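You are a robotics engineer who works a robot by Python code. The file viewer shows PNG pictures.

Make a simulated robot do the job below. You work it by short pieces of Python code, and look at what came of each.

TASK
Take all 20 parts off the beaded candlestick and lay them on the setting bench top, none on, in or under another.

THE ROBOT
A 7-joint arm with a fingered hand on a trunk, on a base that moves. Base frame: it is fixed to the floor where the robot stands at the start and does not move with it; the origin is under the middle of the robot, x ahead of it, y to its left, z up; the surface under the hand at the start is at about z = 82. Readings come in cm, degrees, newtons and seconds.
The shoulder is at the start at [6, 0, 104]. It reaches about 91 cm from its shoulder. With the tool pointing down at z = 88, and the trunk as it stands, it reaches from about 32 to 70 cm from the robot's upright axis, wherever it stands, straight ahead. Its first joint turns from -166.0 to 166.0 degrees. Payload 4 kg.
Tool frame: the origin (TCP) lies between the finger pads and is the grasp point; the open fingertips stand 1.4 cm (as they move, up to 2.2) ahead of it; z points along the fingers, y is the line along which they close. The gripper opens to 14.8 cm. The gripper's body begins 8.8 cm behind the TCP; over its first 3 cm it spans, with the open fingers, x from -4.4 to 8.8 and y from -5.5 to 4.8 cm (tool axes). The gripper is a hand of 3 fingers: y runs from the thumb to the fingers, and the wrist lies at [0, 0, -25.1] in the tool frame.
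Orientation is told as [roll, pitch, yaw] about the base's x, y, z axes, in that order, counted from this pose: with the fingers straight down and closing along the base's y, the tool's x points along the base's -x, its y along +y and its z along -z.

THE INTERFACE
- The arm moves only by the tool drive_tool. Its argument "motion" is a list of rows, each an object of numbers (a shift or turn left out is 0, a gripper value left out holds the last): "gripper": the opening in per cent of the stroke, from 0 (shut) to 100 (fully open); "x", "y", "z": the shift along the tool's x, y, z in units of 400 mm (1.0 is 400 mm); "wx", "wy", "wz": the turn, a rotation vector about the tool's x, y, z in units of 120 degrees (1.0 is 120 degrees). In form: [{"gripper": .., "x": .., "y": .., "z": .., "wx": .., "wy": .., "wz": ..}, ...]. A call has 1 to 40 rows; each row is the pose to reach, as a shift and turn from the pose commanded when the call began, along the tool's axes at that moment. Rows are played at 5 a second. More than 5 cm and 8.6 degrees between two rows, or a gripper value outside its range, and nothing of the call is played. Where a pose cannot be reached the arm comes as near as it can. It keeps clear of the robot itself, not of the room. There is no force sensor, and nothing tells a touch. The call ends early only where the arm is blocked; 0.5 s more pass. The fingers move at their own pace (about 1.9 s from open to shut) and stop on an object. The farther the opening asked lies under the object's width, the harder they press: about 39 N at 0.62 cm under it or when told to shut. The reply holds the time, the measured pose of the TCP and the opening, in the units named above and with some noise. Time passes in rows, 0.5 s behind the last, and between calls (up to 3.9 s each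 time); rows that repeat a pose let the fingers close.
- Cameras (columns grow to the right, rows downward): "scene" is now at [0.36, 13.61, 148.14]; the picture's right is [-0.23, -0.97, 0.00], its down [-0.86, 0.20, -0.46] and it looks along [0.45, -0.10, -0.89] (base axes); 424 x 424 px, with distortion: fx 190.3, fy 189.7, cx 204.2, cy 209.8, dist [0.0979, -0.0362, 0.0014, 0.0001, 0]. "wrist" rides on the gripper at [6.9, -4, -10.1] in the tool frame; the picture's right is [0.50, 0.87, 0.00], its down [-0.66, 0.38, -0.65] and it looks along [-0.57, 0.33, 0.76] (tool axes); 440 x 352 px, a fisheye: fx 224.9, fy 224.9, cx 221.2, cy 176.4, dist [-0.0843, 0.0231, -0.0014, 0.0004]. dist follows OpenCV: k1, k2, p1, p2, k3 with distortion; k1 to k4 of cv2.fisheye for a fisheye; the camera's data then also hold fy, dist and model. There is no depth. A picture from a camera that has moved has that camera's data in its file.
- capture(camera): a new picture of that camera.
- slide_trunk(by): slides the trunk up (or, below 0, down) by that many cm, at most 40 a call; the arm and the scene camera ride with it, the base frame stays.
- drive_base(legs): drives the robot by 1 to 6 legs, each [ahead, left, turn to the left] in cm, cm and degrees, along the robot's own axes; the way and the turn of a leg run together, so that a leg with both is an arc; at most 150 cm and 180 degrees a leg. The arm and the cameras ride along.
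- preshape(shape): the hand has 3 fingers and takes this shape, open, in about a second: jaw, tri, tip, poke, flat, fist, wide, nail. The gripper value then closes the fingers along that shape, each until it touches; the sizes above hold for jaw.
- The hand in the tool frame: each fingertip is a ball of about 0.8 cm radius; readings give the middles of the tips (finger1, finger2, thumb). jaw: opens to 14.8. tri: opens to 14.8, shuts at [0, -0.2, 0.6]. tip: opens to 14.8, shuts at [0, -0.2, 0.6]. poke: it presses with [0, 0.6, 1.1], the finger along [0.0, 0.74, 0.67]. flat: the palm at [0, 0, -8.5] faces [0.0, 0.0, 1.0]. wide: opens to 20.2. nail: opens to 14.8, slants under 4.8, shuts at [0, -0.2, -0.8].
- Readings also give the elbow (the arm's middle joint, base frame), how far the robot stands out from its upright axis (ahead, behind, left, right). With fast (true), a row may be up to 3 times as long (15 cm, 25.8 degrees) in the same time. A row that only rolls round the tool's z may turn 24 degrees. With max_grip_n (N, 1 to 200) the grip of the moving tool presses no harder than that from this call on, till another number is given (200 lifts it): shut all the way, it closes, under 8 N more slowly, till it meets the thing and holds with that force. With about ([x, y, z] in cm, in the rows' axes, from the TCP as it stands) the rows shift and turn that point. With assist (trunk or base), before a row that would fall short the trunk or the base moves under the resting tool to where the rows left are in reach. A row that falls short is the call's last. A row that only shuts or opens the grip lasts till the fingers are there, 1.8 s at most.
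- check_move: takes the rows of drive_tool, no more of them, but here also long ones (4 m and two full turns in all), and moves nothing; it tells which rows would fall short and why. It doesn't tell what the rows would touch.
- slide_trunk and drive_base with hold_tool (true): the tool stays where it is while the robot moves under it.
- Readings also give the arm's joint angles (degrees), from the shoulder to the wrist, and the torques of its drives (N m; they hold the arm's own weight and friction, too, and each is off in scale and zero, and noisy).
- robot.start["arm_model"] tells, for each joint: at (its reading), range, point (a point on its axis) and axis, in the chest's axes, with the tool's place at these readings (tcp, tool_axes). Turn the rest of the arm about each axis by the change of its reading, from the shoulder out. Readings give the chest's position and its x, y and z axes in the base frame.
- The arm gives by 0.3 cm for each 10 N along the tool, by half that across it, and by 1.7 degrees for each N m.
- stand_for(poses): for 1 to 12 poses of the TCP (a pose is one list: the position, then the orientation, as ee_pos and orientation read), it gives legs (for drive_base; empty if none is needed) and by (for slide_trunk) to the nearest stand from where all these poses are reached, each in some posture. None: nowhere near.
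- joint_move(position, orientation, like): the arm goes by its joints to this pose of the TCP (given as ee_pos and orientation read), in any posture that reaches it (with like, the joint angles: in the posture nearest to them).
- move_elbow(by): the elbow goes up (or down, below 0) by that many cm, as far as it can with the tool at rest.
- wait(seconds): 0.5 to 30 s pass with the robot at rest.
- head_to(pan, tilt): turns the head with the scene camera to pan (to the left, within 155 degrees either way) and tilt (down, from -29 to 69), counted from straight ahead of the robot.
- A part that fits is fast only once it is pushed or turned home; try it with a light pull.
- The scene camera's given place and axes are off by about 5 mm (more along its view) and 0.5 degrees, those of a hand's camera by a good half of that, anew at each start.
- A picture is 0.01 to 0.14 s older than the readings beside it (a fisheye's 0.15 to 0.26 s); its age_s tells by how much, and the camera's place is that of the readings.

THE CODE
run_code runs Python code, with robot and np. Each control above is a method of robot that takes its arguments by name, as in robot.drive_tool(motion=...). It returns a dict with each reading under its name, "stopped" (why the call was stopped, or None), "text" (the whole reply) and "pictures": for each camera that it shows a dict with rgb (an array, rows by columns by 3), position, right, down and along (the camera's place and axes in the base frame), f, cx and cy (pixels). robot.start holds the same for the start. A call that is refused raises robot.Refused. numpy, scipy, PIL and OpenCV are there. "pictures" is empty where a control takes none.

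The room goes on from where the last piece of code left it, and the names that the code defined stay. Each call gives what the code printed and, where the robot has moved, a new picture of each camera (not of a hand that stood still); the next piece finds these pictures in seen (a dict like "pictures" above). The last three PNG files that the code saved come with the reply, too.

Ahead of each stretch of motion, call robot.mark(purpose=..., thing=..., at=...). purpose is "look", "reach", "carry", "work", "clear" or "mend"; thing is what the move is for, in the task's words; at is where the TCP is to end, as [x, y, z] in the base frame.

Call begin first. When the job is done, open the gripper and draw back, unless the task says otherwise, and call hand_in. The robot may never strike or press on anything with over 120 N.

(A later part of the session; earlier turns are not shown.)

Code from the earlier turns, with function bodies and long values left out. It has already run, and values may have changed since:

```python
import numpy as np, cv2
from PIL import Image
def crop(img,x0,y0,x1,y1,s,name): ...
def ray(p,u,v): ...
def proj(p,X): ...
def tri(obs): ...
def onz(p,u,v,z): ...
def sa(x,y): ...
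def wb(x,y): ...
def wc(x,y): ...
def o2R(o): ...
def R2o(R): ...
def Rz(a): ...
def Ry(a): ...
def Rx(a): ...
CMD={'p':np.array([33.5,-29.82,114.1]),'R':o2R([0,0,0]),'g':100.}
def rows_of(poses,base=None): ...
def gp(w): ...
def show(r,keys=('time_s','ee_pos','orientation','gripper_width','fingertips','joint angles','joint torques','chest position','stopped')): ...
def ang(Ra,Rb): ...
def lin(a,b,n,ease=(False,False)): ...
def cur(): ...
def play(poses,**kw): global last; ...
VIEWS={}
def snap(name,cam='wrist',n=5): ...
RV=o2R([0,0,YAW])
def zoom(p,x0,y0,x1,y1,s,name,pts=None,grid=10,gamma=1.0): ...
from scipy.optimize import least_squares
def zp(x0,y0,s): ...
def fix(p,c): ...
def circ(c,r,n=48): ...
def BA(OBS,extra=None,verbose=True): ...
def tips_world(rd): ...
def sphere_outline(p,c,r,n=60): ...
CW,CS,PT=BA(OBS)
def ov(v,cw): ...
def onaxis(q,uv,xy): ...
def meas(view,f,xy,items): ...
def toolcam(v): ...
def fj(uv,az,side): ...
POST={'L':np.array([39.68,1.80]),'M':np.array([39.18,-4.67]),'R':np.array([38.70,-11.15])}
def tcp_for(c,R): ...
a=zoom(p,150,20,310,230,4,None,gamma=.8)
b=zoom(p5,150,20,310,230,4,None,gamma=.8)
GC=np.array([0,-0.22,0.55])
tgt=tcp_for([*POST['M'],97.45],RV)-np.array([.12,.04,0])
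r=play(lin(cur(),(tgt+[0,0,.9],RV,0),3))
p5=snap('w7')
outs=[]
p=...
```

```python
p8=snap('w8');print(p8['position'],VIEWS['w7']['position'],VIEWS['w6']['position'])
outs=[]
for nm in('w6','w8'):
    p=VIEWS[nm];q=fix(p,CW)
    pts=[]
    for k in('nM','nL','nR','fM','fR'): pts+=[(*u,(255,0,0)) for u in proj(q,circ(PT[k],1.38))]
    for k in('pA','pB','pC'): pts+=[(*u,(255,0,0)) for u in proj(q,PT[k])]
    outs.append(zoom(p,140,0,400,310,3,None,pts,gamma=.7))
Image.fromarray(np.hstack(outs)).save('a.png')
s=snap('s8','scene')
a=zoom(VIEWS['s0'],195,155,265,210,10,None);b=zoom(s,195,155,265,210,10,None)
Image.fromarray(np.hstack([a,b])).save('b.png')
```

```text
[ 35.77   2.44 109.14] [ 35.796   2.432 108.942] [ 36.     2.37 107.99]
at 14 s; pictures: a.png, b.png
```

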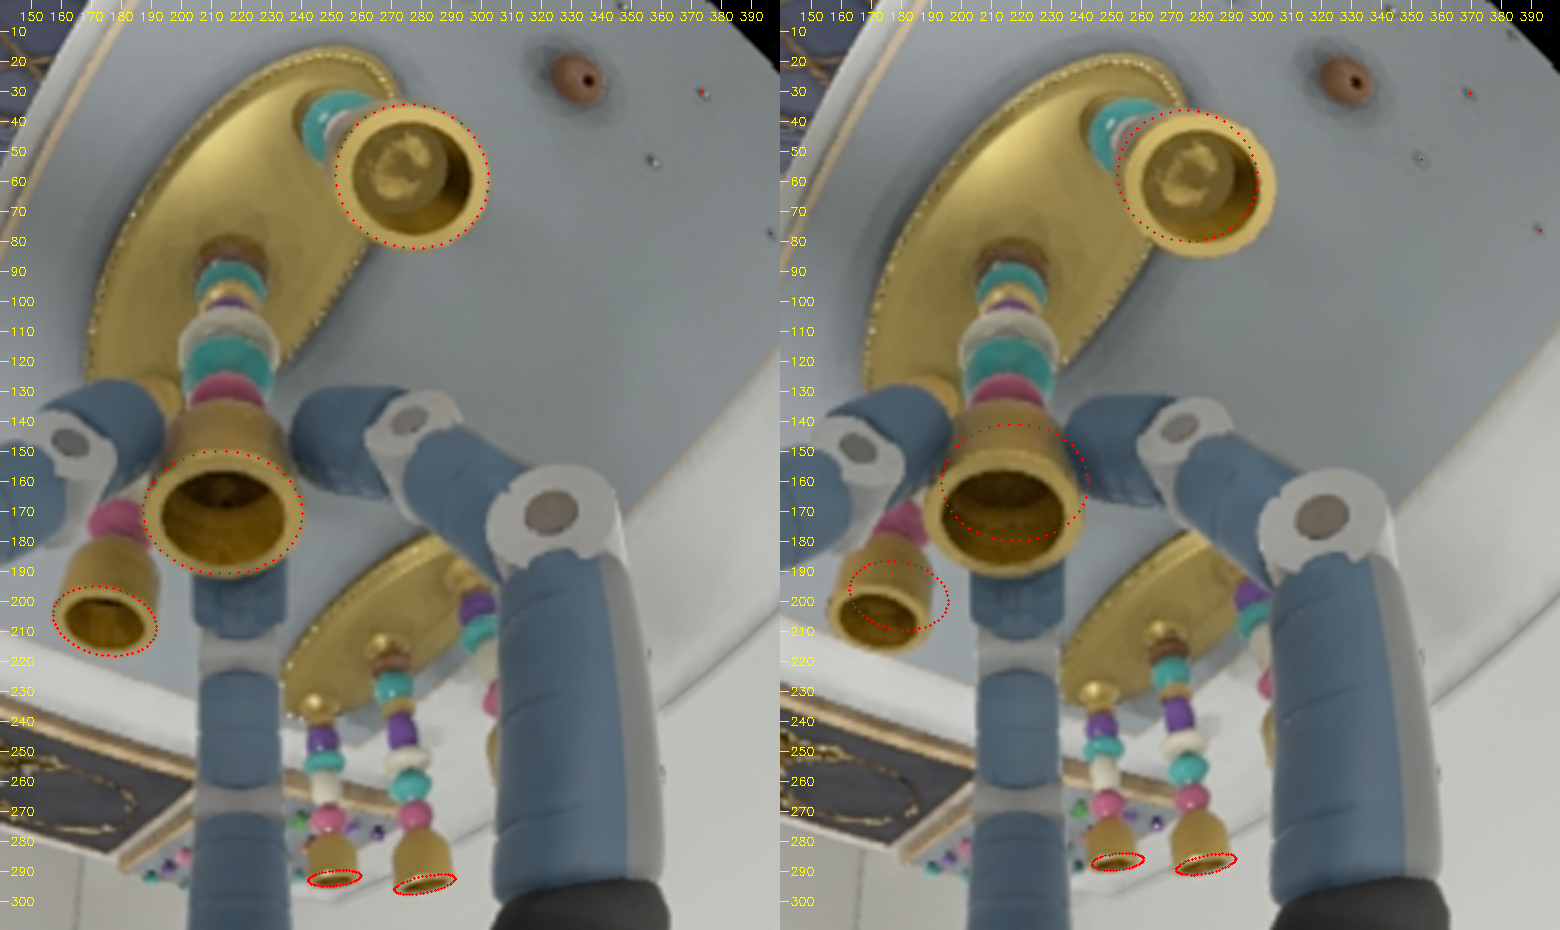

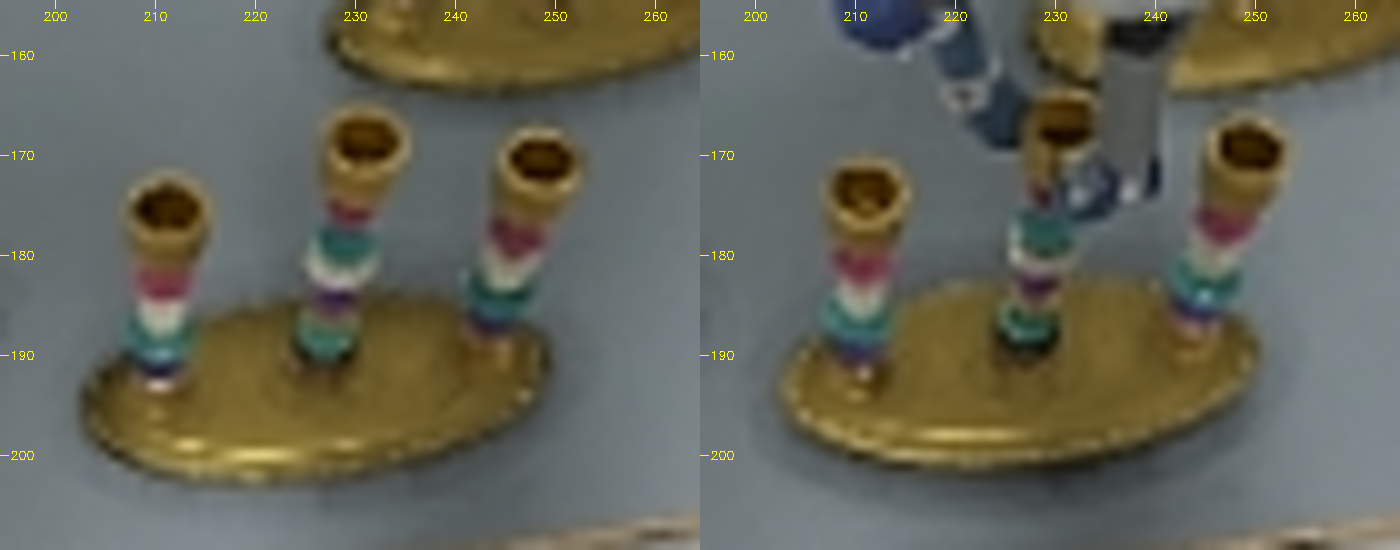

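```python
robot.mark(purpose='mend',thing='beaded candlestick',at=tgt.round(1).tolist())
r=play(lin(cur(),(tgt+[0,0,-.05],RV,0),4,(False,True)))
show(r)
snap('w9')
def twist_poses(axis_xy,deg,n,dz=0,g=0,start=None):
    p,R,_=start or cur(); c=np.array([*axis_xy,p[2]]); out=[]
    for i in range(1,n+1):
        Q=Rz(deg*i/n); out.append((c+Q@(p-c)+[0,0,dz*i/n],Q@R,g))
    return out
axis=(CMD['p']+CMD['R']@GC)[:2]
robot.mark(purpose='work',thing='middle candle cup',at=tgt.round(1).tolist())
r=play(twist_poses(axis,20,3))
show(r)
```

```text
t 15.0 pos [39.32, -4.78, 97.9] err [ 0.07 -0.03 -0.05] ori [0.2, 0.1, -94.0] aerr 0.22 w 2.41 stopped None
time_s: 15.0 | ee_pos: [39.32, -4.78, 97.9] | orientation: [0.2, 0.1, -94.0] | gripper_width: 2.41 | fingertips: [[1.58, 0.85, 0.55], [-1.35, 0.83, 0.57], [0.0, -2.17, 0.63]] | joint angles: [41.0, 1.8, 33.4, 121.4, -1.0, 57.0, -3.2] | joint torques: [-0.11, -11.25, 0.15, -9.63, 0.11, 0.09, 0.04] | chest position: [0.13, -0.06, 103.98] | stopped: None
t 16.5 pos [39.33, -4.62, 97.95] err [0.09 0.05 0.  ] ori [0.2, 0.1, -73.7] aerr 0.37 w 2.41 stopped None
time_s: 16.5 | ee_pos: [39.33, -4.62, 97.95] | orientation: [0.2, 0.1, -73.7] | gripper_width: 2.41 | fingertips: [[1.52, 0.96, 0.67], [-1.35, 0.83, 0.57], [0.0, -2.17, 0.63]] | joint angles: [40.8, 1.5, 33.2, 121.6, -0.8, 57.0, -23.4] | joint torques: [0.2, -10.62, -0.3, -8.69, 0.19, 0.2, 0.1] | chest position: [0.13, -0.05, 103.98] | stopped: None
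at 16 s; pictures: scene, wrist
```

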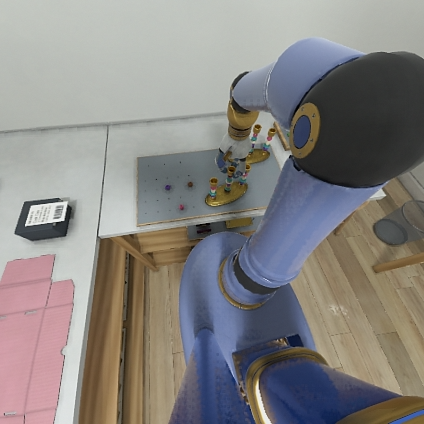

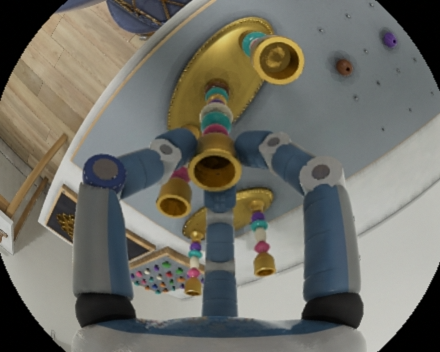

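```python
snap('w10')
def rims(nms,box=(140,0,400,310),s=3,name='a.png',keys=('nM','nL','nR','fM','fR','fL')):
    outs=[]
    for nm in nms:
        p=VIEWS[nm];q=fix(p,CW);pts=[]
        for k in keys: pts+=[(*u,(255,0,0)) for u in proj(q,circ(PT[k],1.38))]
        for k in('pA','pB','pC'): pts+=[(*u,(255,0,0)) for u in proj(q,PT[k])]
        outs.append(zoom(p,*box,s,None,pts,gamma=.7,grid=20))
    Image.fromarray(np.hstack(outs)).save(name)
rims(['w9','w10'])
s=snap('s10','scene')
a=zoom(VIEWS['s0'],195,155,265,210,10,None);b=zoom(s,195,155,265,210,10,None)
Image.fromarray(np.hstack([a,b])).save('b.png')
```

```text
at 16 s; pictures: a.png, b.png
```

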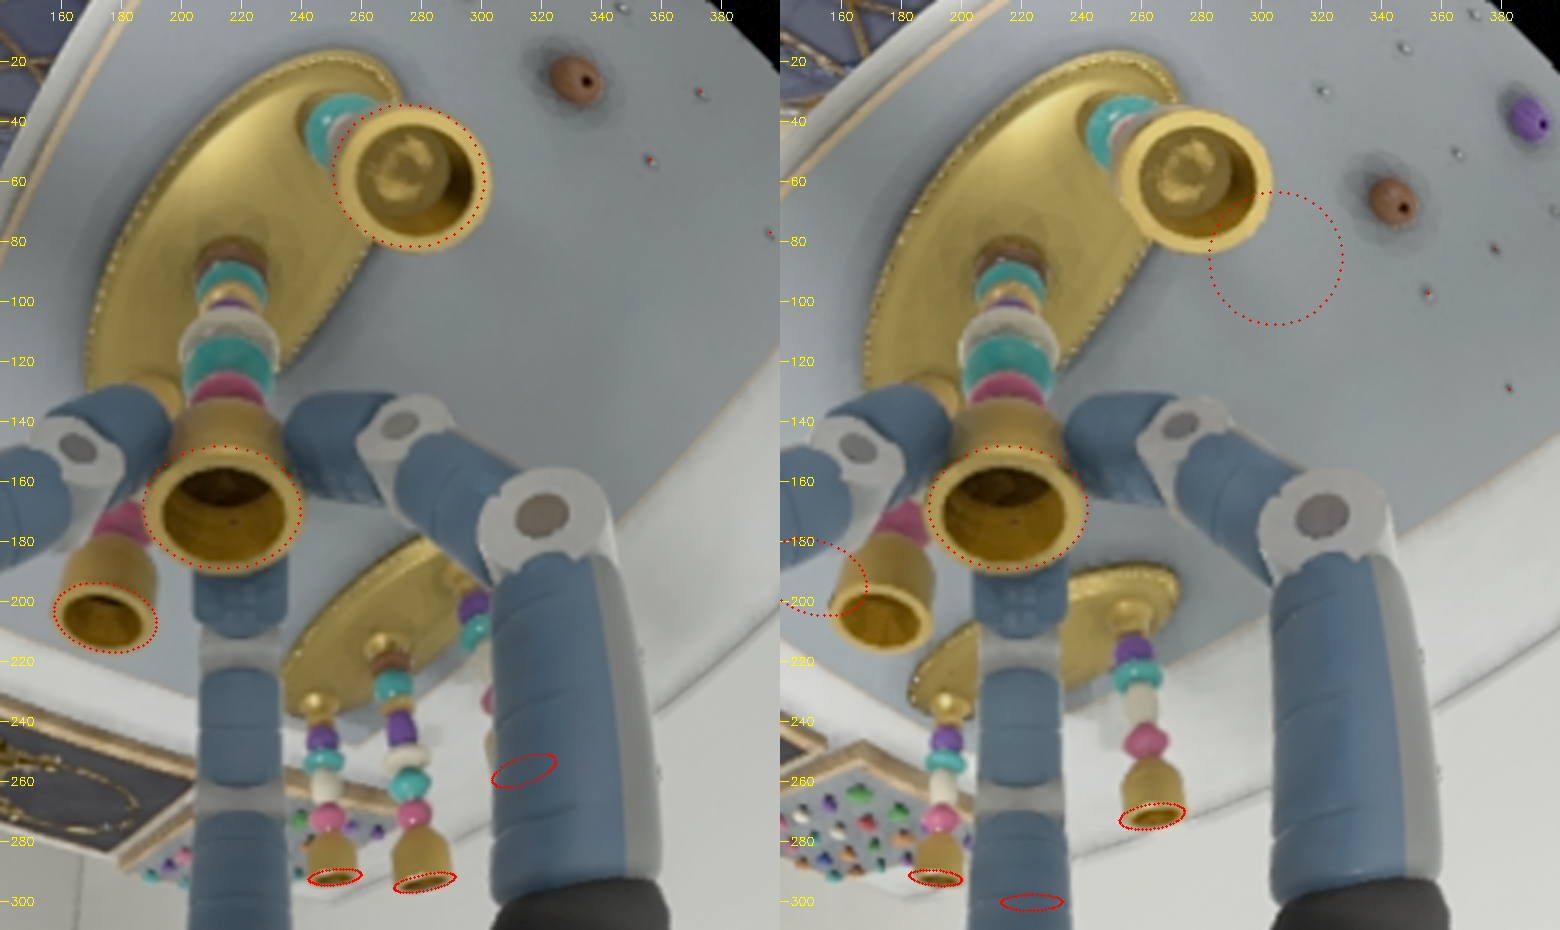

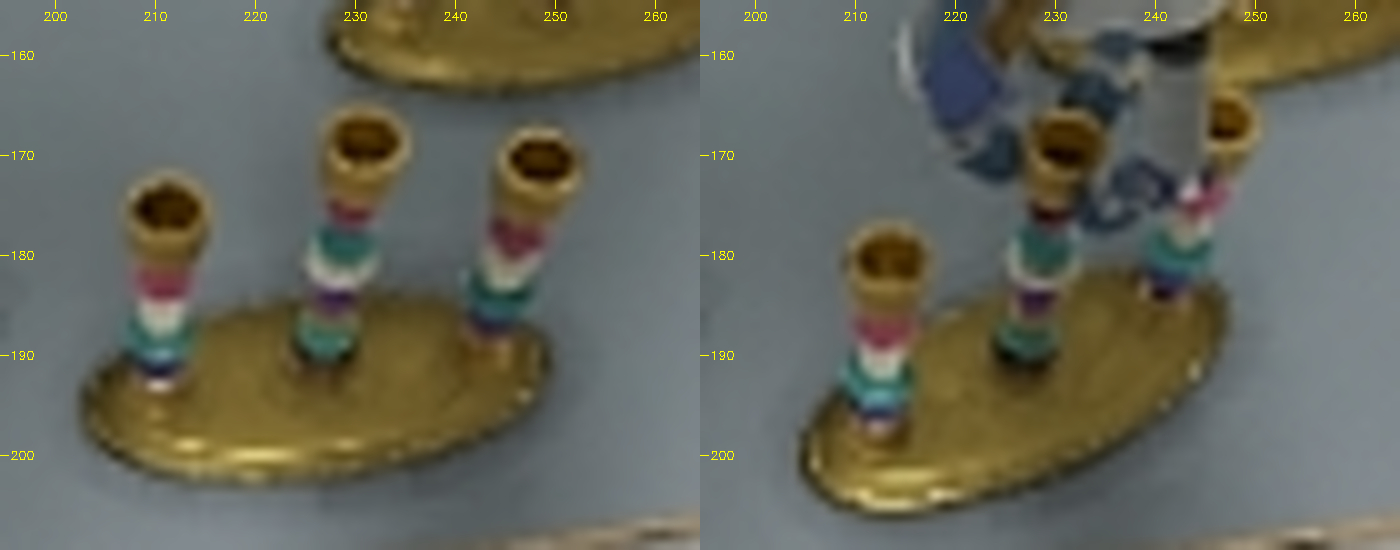

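```python
robot.mark(purpose='mend',thing='beaded candlestick',at=(tgt+[0,0,-.5]).round(1).tolist())
ps=twist_poses(axis,-20.5,3)
ps+=[ps[-1]]+lin(ps[-1],(ps[-1][0]+[0,0,-.45],ps[-1][1],0),3)
r=play(ps)
show(r)
snap('w11');rims(['w6','w11'])
```

```text
t 18.0 pos [39.39, -4.76, 97.88] err [ 0.14 -0.01  0.38] ori [0.2, 0.1, -94.7] aerr 0.3 w 2.44 stopped None
time_s: 18.0 | ee_pos: [39.39, -4.76, 97.88] | orientation: [0.2, 0.1, -94.7] | gripper_width: 2.44 | fingertips: [[1.45, 0.94, 0.48], [-1.35, 0.83, 0.57], [0.0, -2.17, 0.63]] | joint angles: [39.9, 1.8, 32.2, 121.7, -1.0, 56.6, -2.6] | joint torques: [1.02, -7.46, -0.97, -5.54, -0.4, 0.32, 0.0] | chest position: [0.08, -0.02, 104.0] | stopped: None
at 18 s; pictures: scene, wrist, a.png
```

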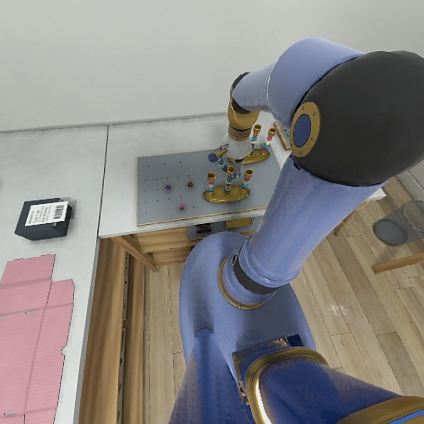

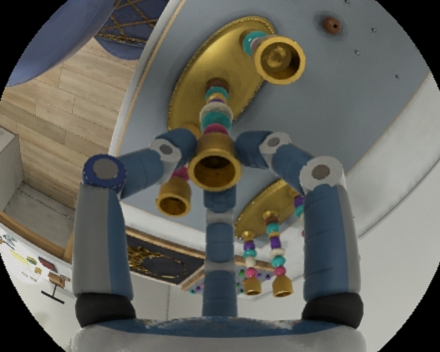

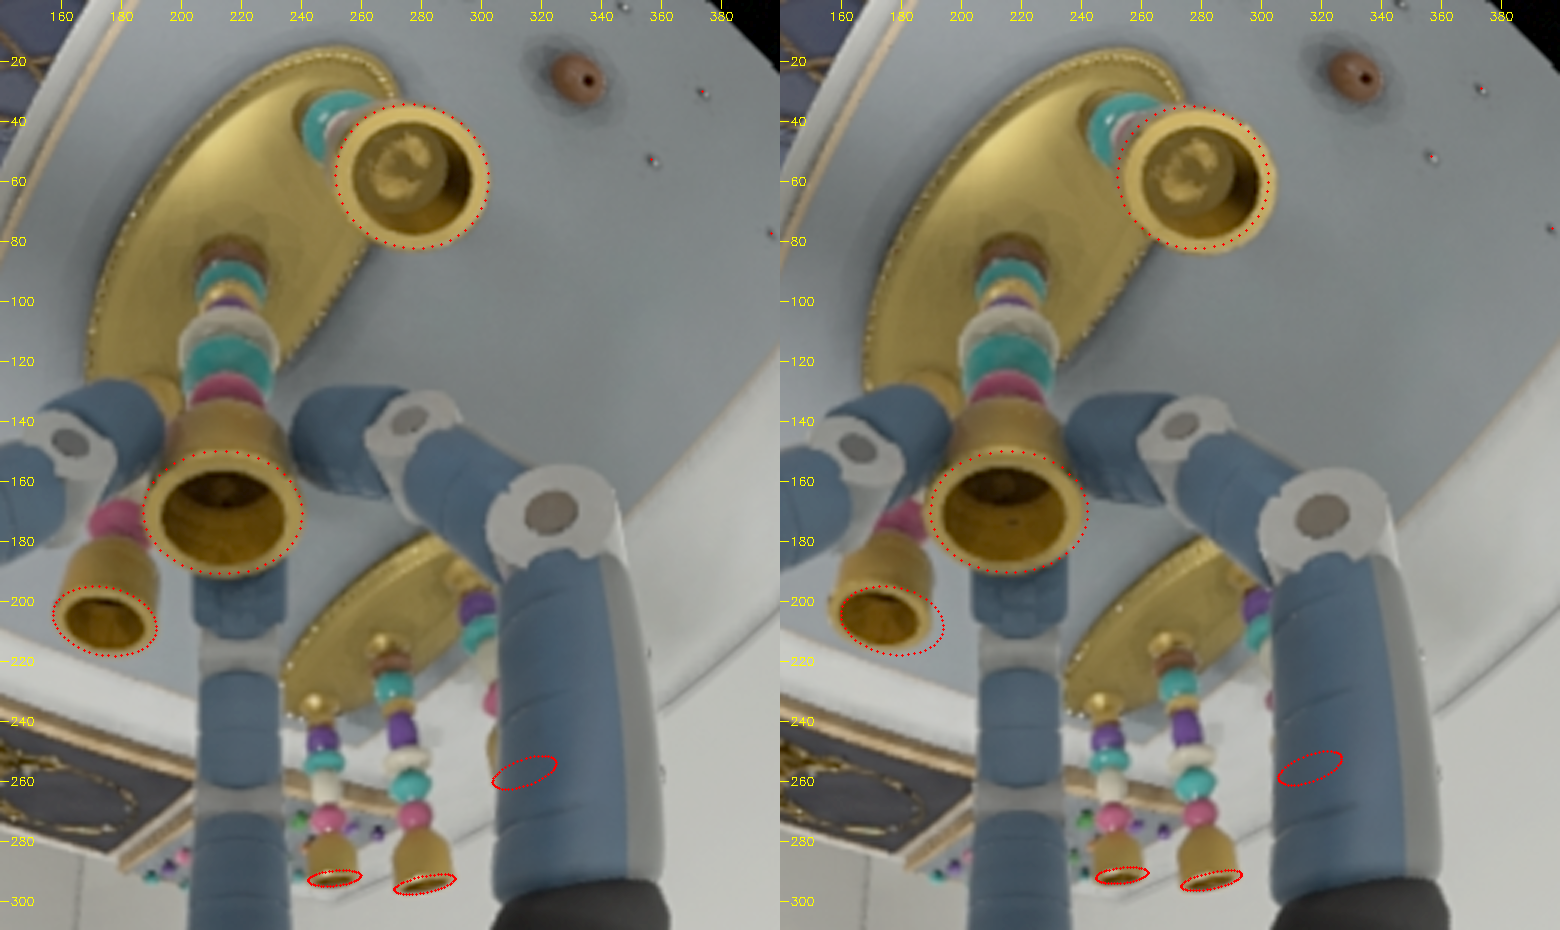

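```python
robot.mark(purpose='work',thing='middle candle cup',at=(tgt+[0,0,-.3]).round(1).tolist())
r=play(twist_poses(axis,18,4,dz=.15))
show(r)
snap('w12');rims(['w11','w12'])
```

```text
t 19.2 pos [39.26, -4.55, 97.92] err [0.02 0.13 0.27] ori [0.0, 0.3, -76.6] aerr 0.32 w 2.47 stopped None
time_s: 19.2 | ee_pos: [39.26, -4.55, 97.92] | orientation: [0.0, 0.3, -76.6] | gripper_width: 2.47 | fingertips: [[1.45, 0.97, 0.5], [-1.37, 0.74, 0.5], [0.0, -2.17, 0.63]] | joint angles: [39.7, 1.7, 32.1, 121.6, -0.7, 57.0, -20.5] | joint torques: [0.99, -9.35, -1.19, -7.42, -0.76, -0.27, -0.13] | chest position: [0.09, -0.02, 103.98] | stopped: None
at 19 s; pictures: scene, wrist, a.png
```

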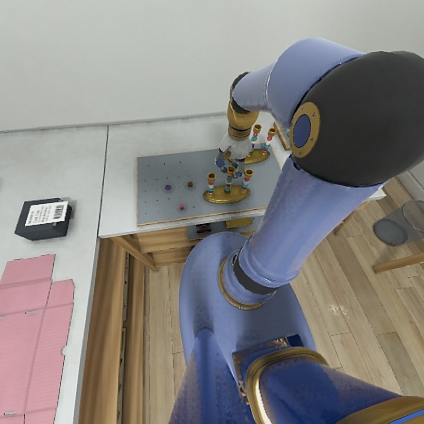

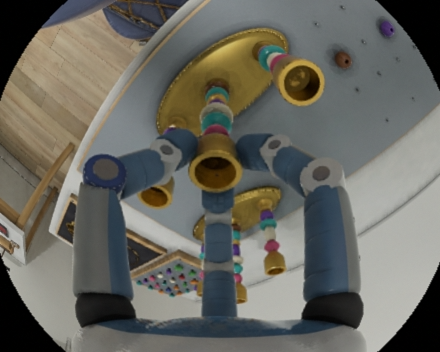

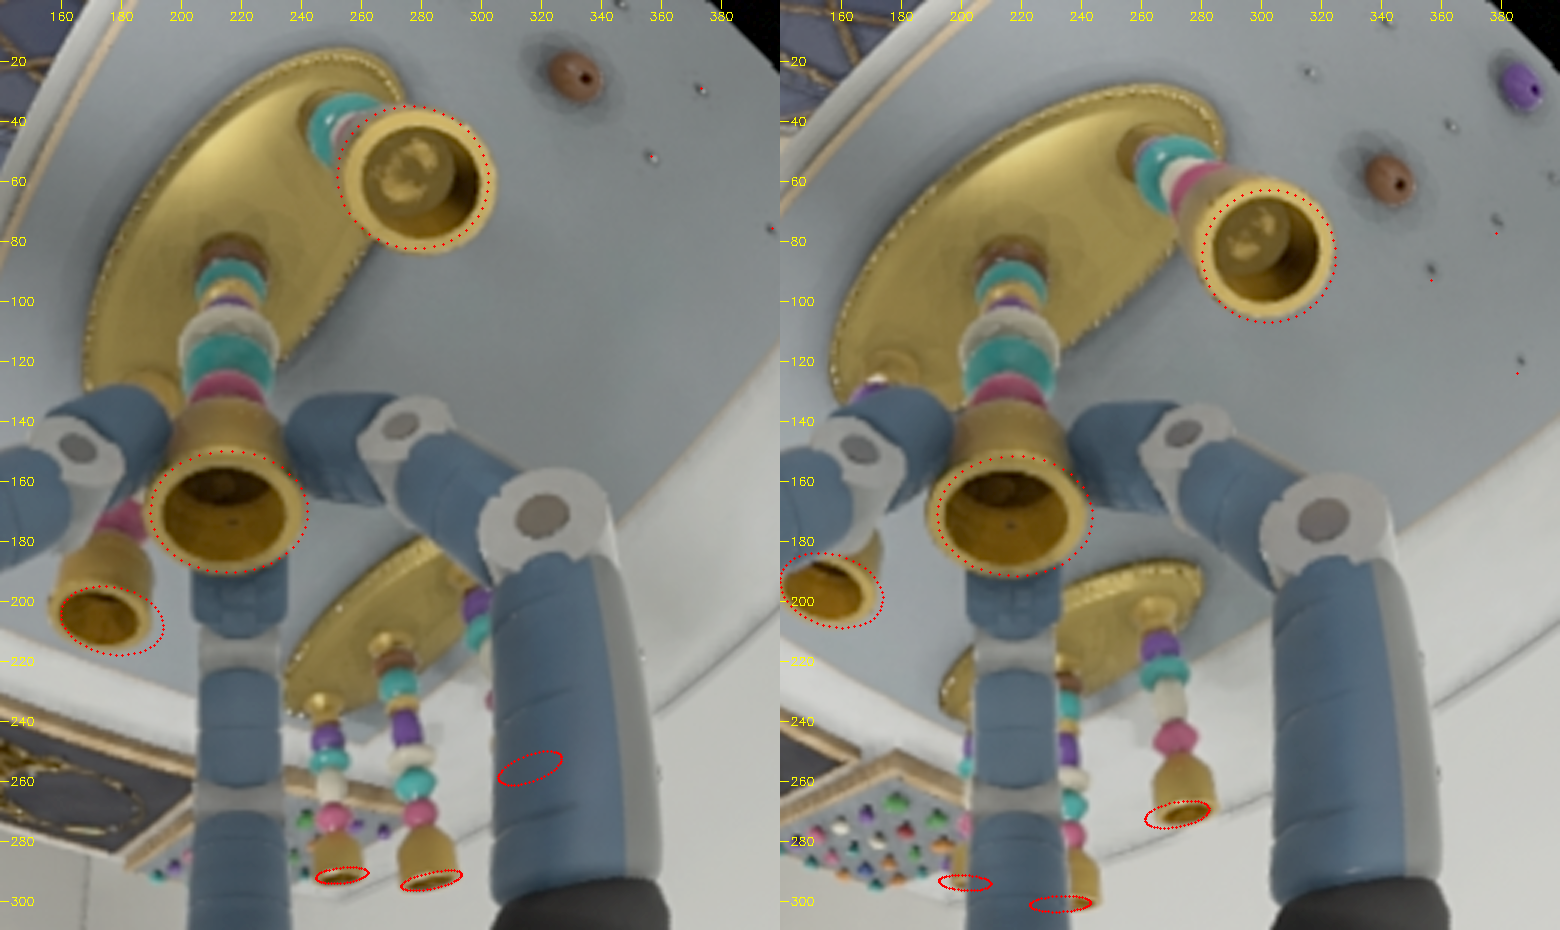

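```python
snap('w12',n=12)
outs=[]
for nm in('w6','w9','w11','w12'):
    g=VIEWS[nm]['rgb'][130:200,180:250].astype(float).mean(2)
    l=np.log(g+5);h=l-cv2.GaussianBlur(l,(0,0),2.5)
    a=cv2.resize(np.clip(128+h*1100,0,255).astype(np.uint8),None,fx=8,fy=8,interpolation=cv2.INTER_CUBIC)
    outs.append(a)
Image.fromarray(np.vstack([np.hstack(outs[:2]),np.hstack(outs[2:])])).save('a.png')
outs=[zoom(VIEWS[nm],180,75,250,200,8,None,gamma=.6) for nm in('w11','w12')]
Image.fromarray(np.hstack(outs)).save('b.png')
print(last['text'])
```

```text
time_s: 19.2
ee_pos: [39.26, -4.55, 97.92]
orientation: [0.0, 0.3, -76.6]
gripper_width: 2.47
shape: jaw
fingertips: [[1.45, 0.97, 0.5], [-1.37, 0.74, 0.5], [0.0, -2.17, 0.63]]
joint angles: [39.7, 1.7, 32.1, 121.6, -0.7, 57.0, -20.5]
joint torques: [0.99, -9.35, -1.19, -7.42, -0.76, -0.27, -0.13]
elbow: [10.27, -1.09, 137.74]
joints allow a turn about the tool's z of: [190.0, -150.0]
trunk travel left (down, up): [-47.5, 11.5]
robot x, y, heading: [0.07, 0.14, -0.1]
stands out: [44.3, 28.5, 32.4, 26.1]
chest position: [0.09, -0.02, 103.98]
chest axes: [[1.0, 0.0001, -0.0003], [-0.0001, 1.0, -0.0003], [0.0003, 0.0003, 1.0]]
head pan, tilt: [-13.1, 62.6]
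at 19 s; pictures: a.png, b.png
```

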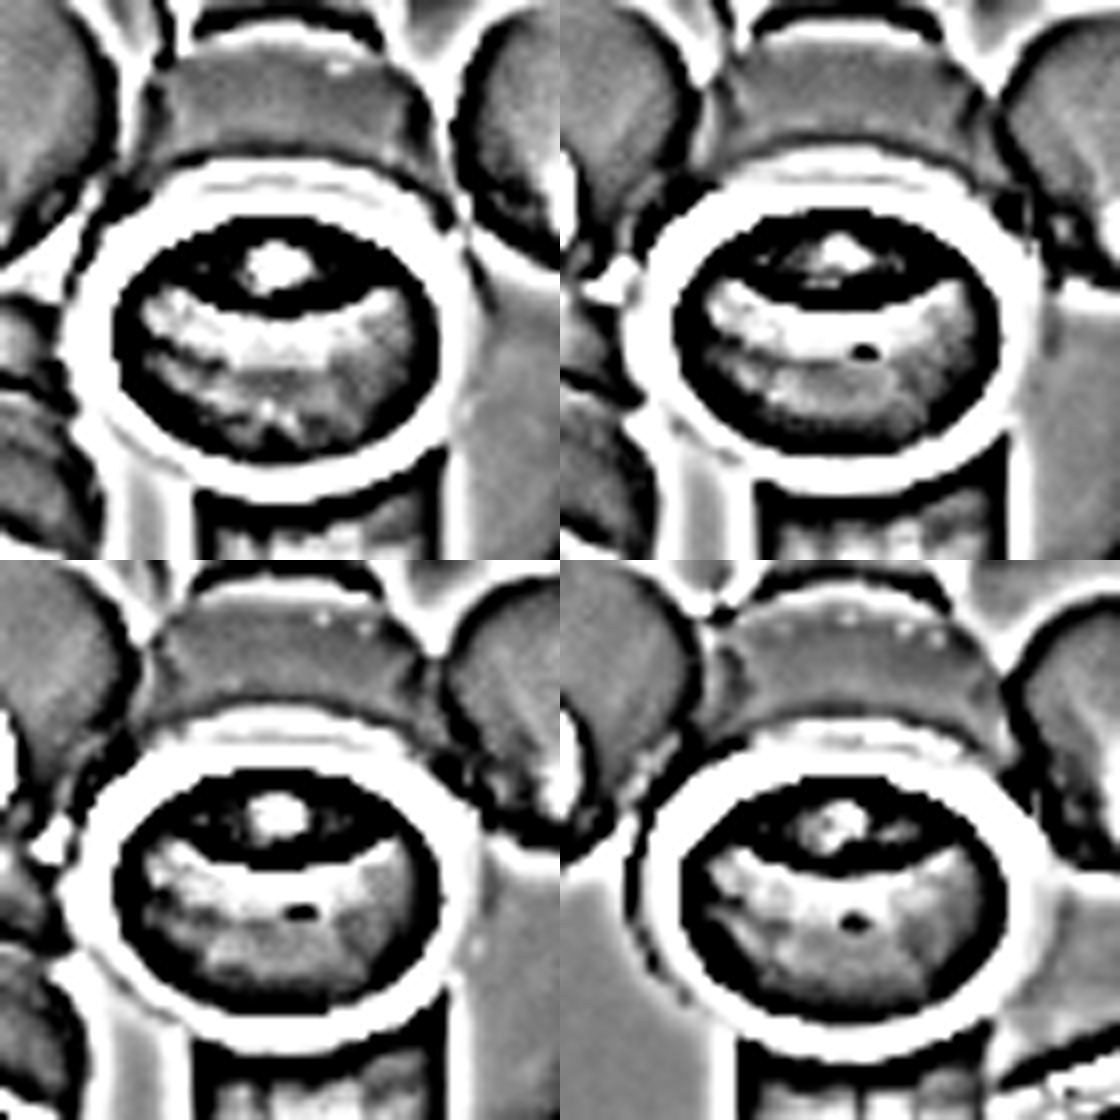

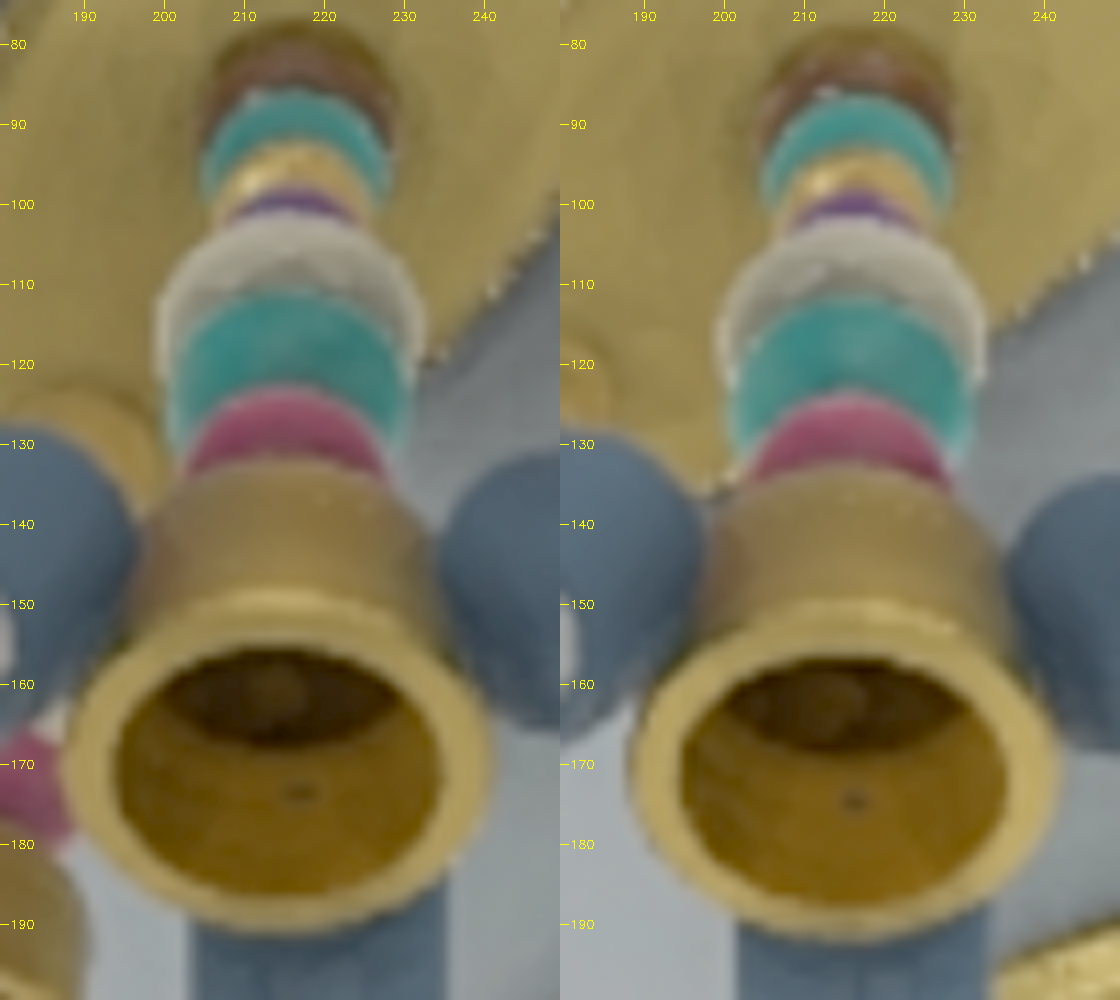

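```python
GC=np.array([0.03,-0.27,0.55])
st=(CMD['p']+[-.05,.08,0],CMD['R'],0)
axis=(st[0]+st[1]@GC)[:2];print(axis)
r=play(twist_poses(axis,125,9,dz=0,start=st))
show(r)
```

```text
[38.92437814 -4.63250117]
t 21.3 pos [38.81, -4.23, 97.97] err [0.07 0.2  0.32] ori [0.4, 0.0, 48.4] aerr 0.41 w 2.47 stopped None
time_s: 21.3 | ee_pos: [38.81, -4.23, 97.97] | orientation: [0.4, 0.0, 48.4] | gripper_width: 2.47 | fingertips: [[1.47, 1.02, 0.61], [-1.25, 0.89, 0.45], [0.02, -2.07, 0.52]] | joint angles: [38.2, 0.9, 30.7, 122.3, -0.2, 57.1, -145.8] | joint torques: [1.61, -8.62, -1.92, -7.2, -1.12, -0.79, 0.0] | chest position: [-0.03, -0.04, 104.0] | stopped: None
at 21 s; pictures: scene, wrist
```

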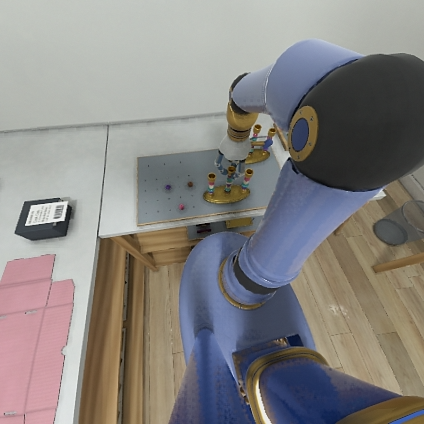

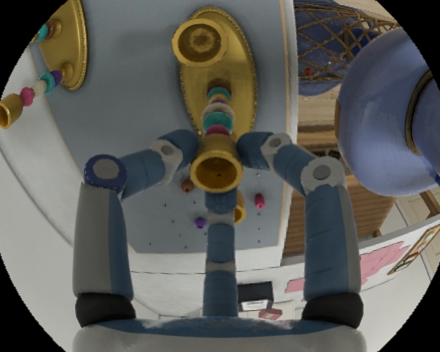

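```python
p=snap('w13',n=8);print(p['position']);rims(['w11','w13'],box=(100,0,360,260))
outs=[zoom(VIEWS[nm],180,75,250,200,8,None,gamma=.6) for nm in('w11','w13')]
Image.fromarray(np.hstack(outs)).save('b.png')
```

```text
[ 37.32 -11.9  108.05]
at 21 s; pictures: a.png, b.png
```

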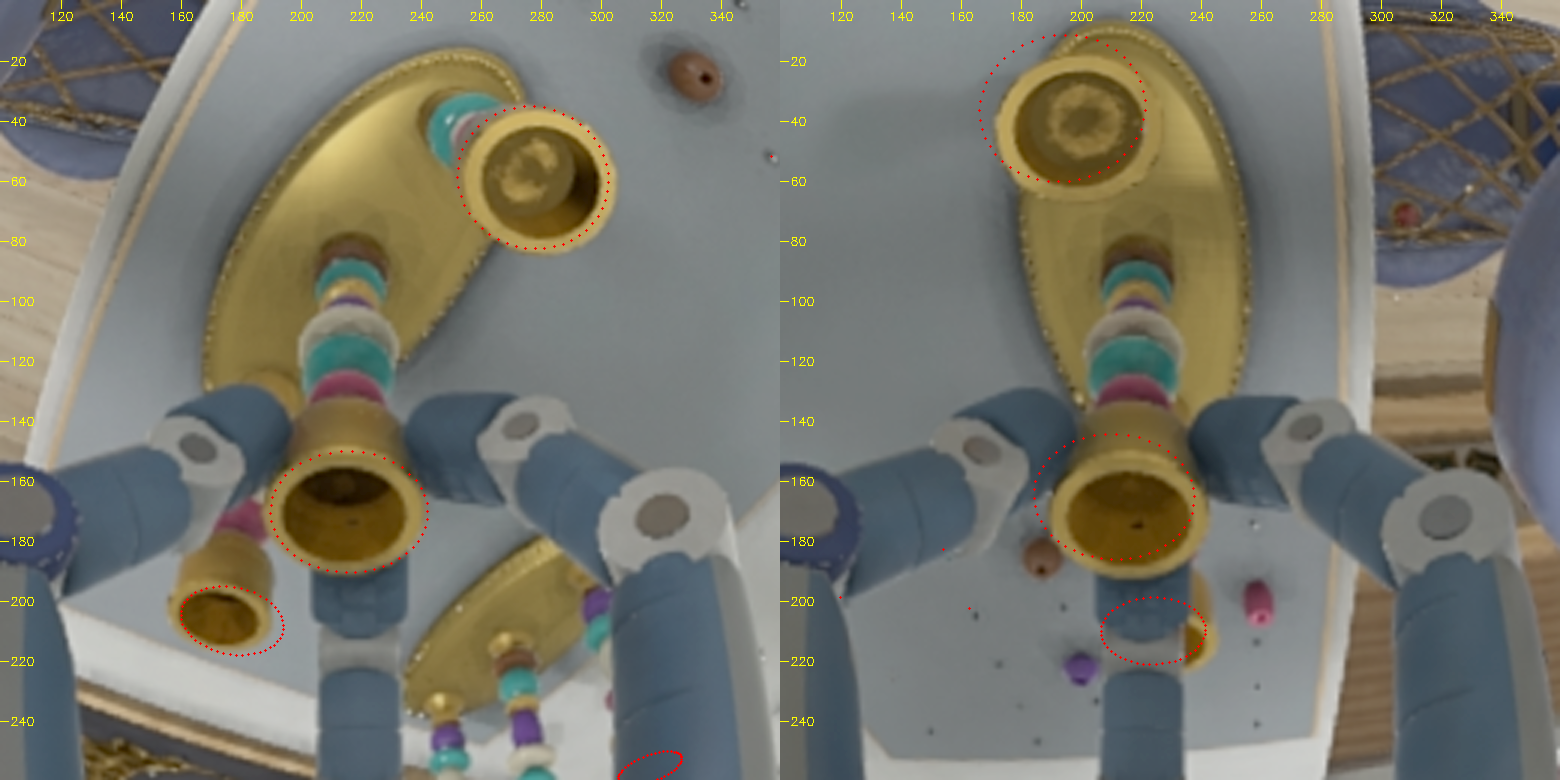

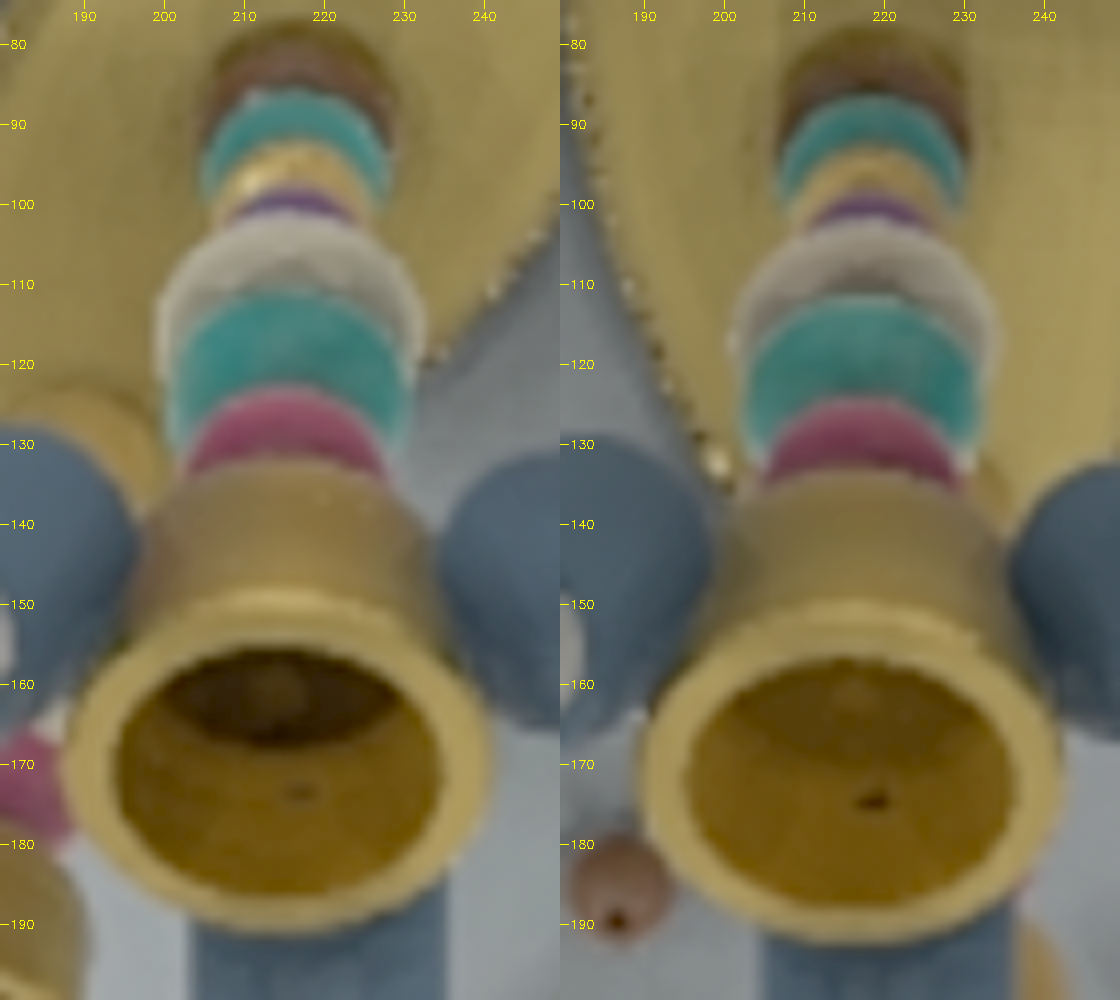

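```python
robot.mark(purpose='work',thing='middle candle cup',at=[39.0,-4.6,98.0])
axis=np.array([39.0,-4.6])
p1=np.array([*(axis-(CMD['R']@GC)[:2]),97.95])
ps=[(CMD['p'].copy(),CMD['R'],26),(p1,CMD['R'],26)]
ps+=twist_poses(axis,-308,14,g=26,start=ps[-1])
ps+=[ps[-1]]
r=play(ps)
show(r)
p=snap('w14');print(p['position'],p['age_s']);rims(['w3','w14'],box=(60,0,380,300),s=2)
zoom(p,0,0,440,352,3,'b.png',gamma=.8,grid=20)
```

```text
t 26.1 pos [38.88, -4.61, 97.86] err [ 0.15  0.01 -0.09] ori [0.0, -0.2, 100.3] aerr 0.28 w 3.71 stopped None
time_s: 26.1 | ee_pos: [38.88, -4.61, 97.86] | orientation: [0.0, -0.2, 100.3] | gripper_width: 3.71 | fingertips: [[2.4, 1.34, 0.63], [-2.27, 1.43, 0.63], [0.02, -2.72, 0.63]] | joint angles: [27.1, 0.7, 18.9, 122.4, -0.1, 57.0, 161.5] | joint torques: [0.25, -7.14, -0.26, -5.87, 0.01, -0.07, 0.01] | chest position: [0.09, 0.01, 103.87] | stopped: None
[ 44.02 -10.78 108.04] 0.179
at 26 s; pictures: scene, wrist, a.png, b.png
```

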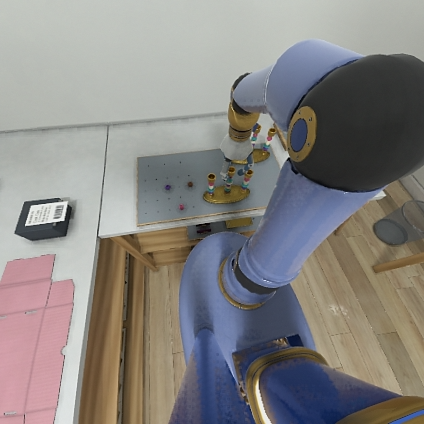

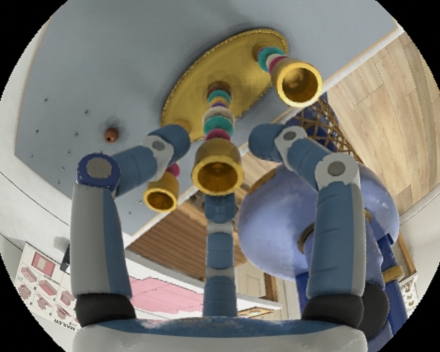

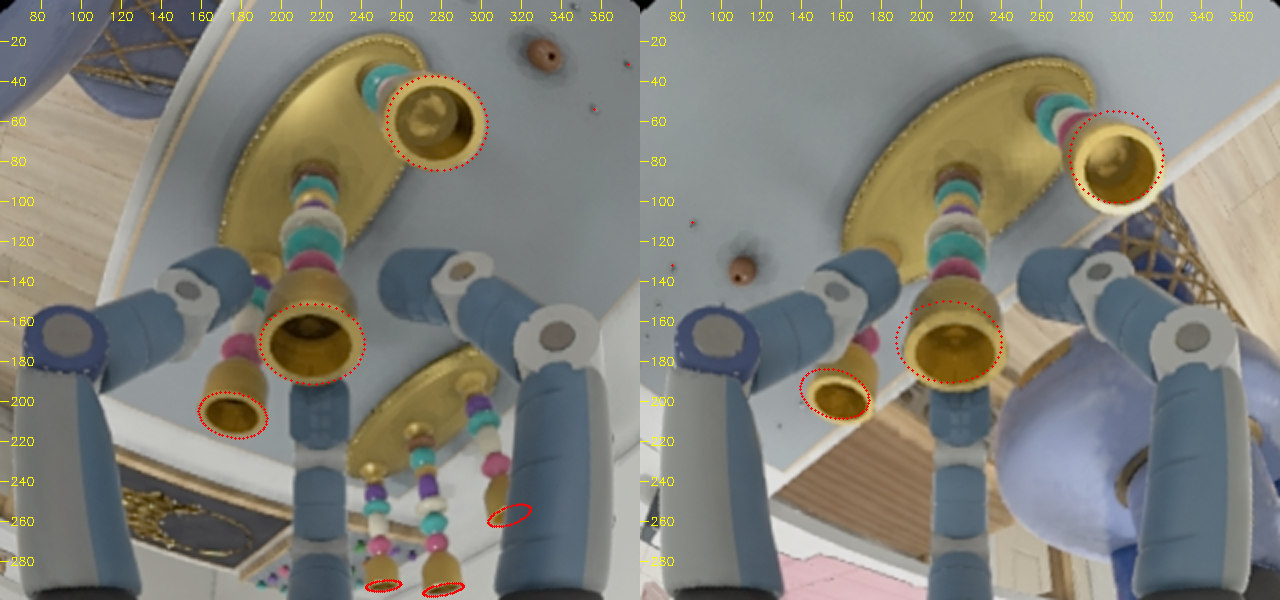

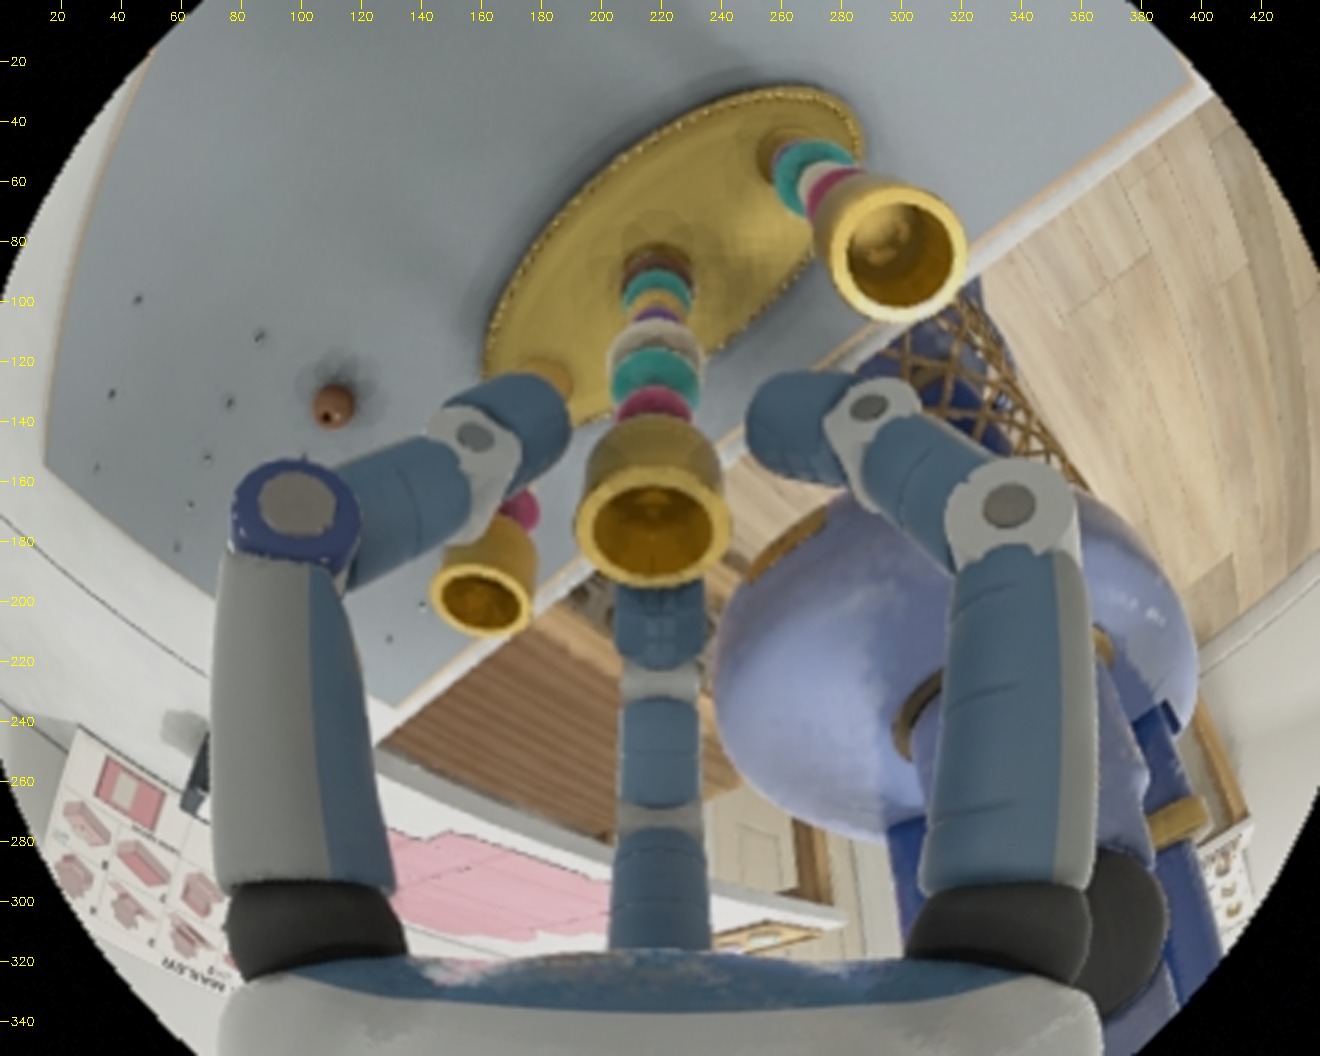

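```python
def edge_fit(p,c0,r0,free=('x','y'),band=3.0,sign=-1,verbose=True,arc=None):
    # fit a level circle to the edge (sign -1: darker inside)
    q=fix(p,CW);g=cv2.GaussianBlur(p['rgb'].astype(np.float32).mean(2),(0,0),.6)
    from scipy.ndimage import map_coordinates
    c=np.array(c0,float);r=r0
    for it in range(4):
        U=proj(q,circ(c,r,48));cen=proj(q,c)[0];N=U-cen;N/=np.linalg.norm(N,axis=1)[:,None]
        ts=np.arange(-band,band+.01,.1);E=[];Wt=[]
        for u,n in zip(U,N):
            pr=map_coordinates(g,[u[1]+ts*n[1],u[0]+ts*n[0]],order=3,mode='nearest');d=-sign*np.gradient(pr)
            i=d.argmax();E.append(u+ts[i]*n);Wt.append(max(d[i],0))
        E=np.array(E);Wt=np.array(Wt);Wt=np.minimum(Wt/np.median(Wt),1)
        def unpack(x):
            cc=c.copy();rr=r;k=0
            for f in free:
                if f=='r': rr=x[k]
                else: cc['xyz'.index(f)]=x[k]
                k+=1
            return cc,rr
        x0=[r if f=='r' else c['xyz'.index(f)] for f in free]
        s=least_squares(lambda x:Wt*((proj(q,circ(*unpack(x),48))-E)*N).sum(1),x0,loss='soft_l1',f_scale=.3)
        c,r=unpack(s.x);band=max(band*.6,1.5)
    if verbose: print(c.round(3),round(r,3),'rms',np.sqrt(np.mean(s.fun**2)).round(2))
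    return c,r
for nm in('w2','w3','w6'):
    for k in('nM','nL','nR'):
        print(nm,k,end=' ');edge_fit(VIEWS[nm],PT[k],1.05,('x','y','r'))
print()
G={}
for k,uv in(('nM',(217,174.5)),('nR',(298,84)),('nL',(160.5,199))):
    c=onz(fix(VIEWS['w14'],CW),*uv,PT[k][2]);print('w14',k,end=' ');G[k]=edge_fit(VIEWS['w14'],c,1.05,('x','y','r'))[0]
print((G['nL']+G['nR'])/2)
```

```text
w2 nM [39.192 -4.767 98.842] 1.088 rms 0.13
w2 nL [39.657  1.755 96.369] 1.089 rms 0.07
w2 nR [ 38.695 -11.266  96.426] 1.08 rms 0.13
w3 nM [39.145 -4.704 98.842] 1.084 rms 0.11
w3 nL [39.608  1.75  96.369] 1.086 rms 0.07
w3 nR [ 38.682 -11.153  96.426] 1.077 rms 0.15
w6 nM [39.221 -4.738 98.842] 1.089 rms 0.15
w6 nL [39.693  1.752 96.369] 1.09 rms 0.09
w6 nR [ 38.729 -11.202  96.426] 1.078 rms 0.12

w14 nM [38.814 -4.49  98.84 ] 1.079 rms 0.14
w14 nR [ 38.361 -10.941  96.43 ] 1.074 rms 0.11
w14 nL [39.299  1.978 96.37 ] 1.074 rms 0.15
[38.8300886  -4.48151803 96.4       ]
at 26 s; pictures: none, as the robot has not moved
```

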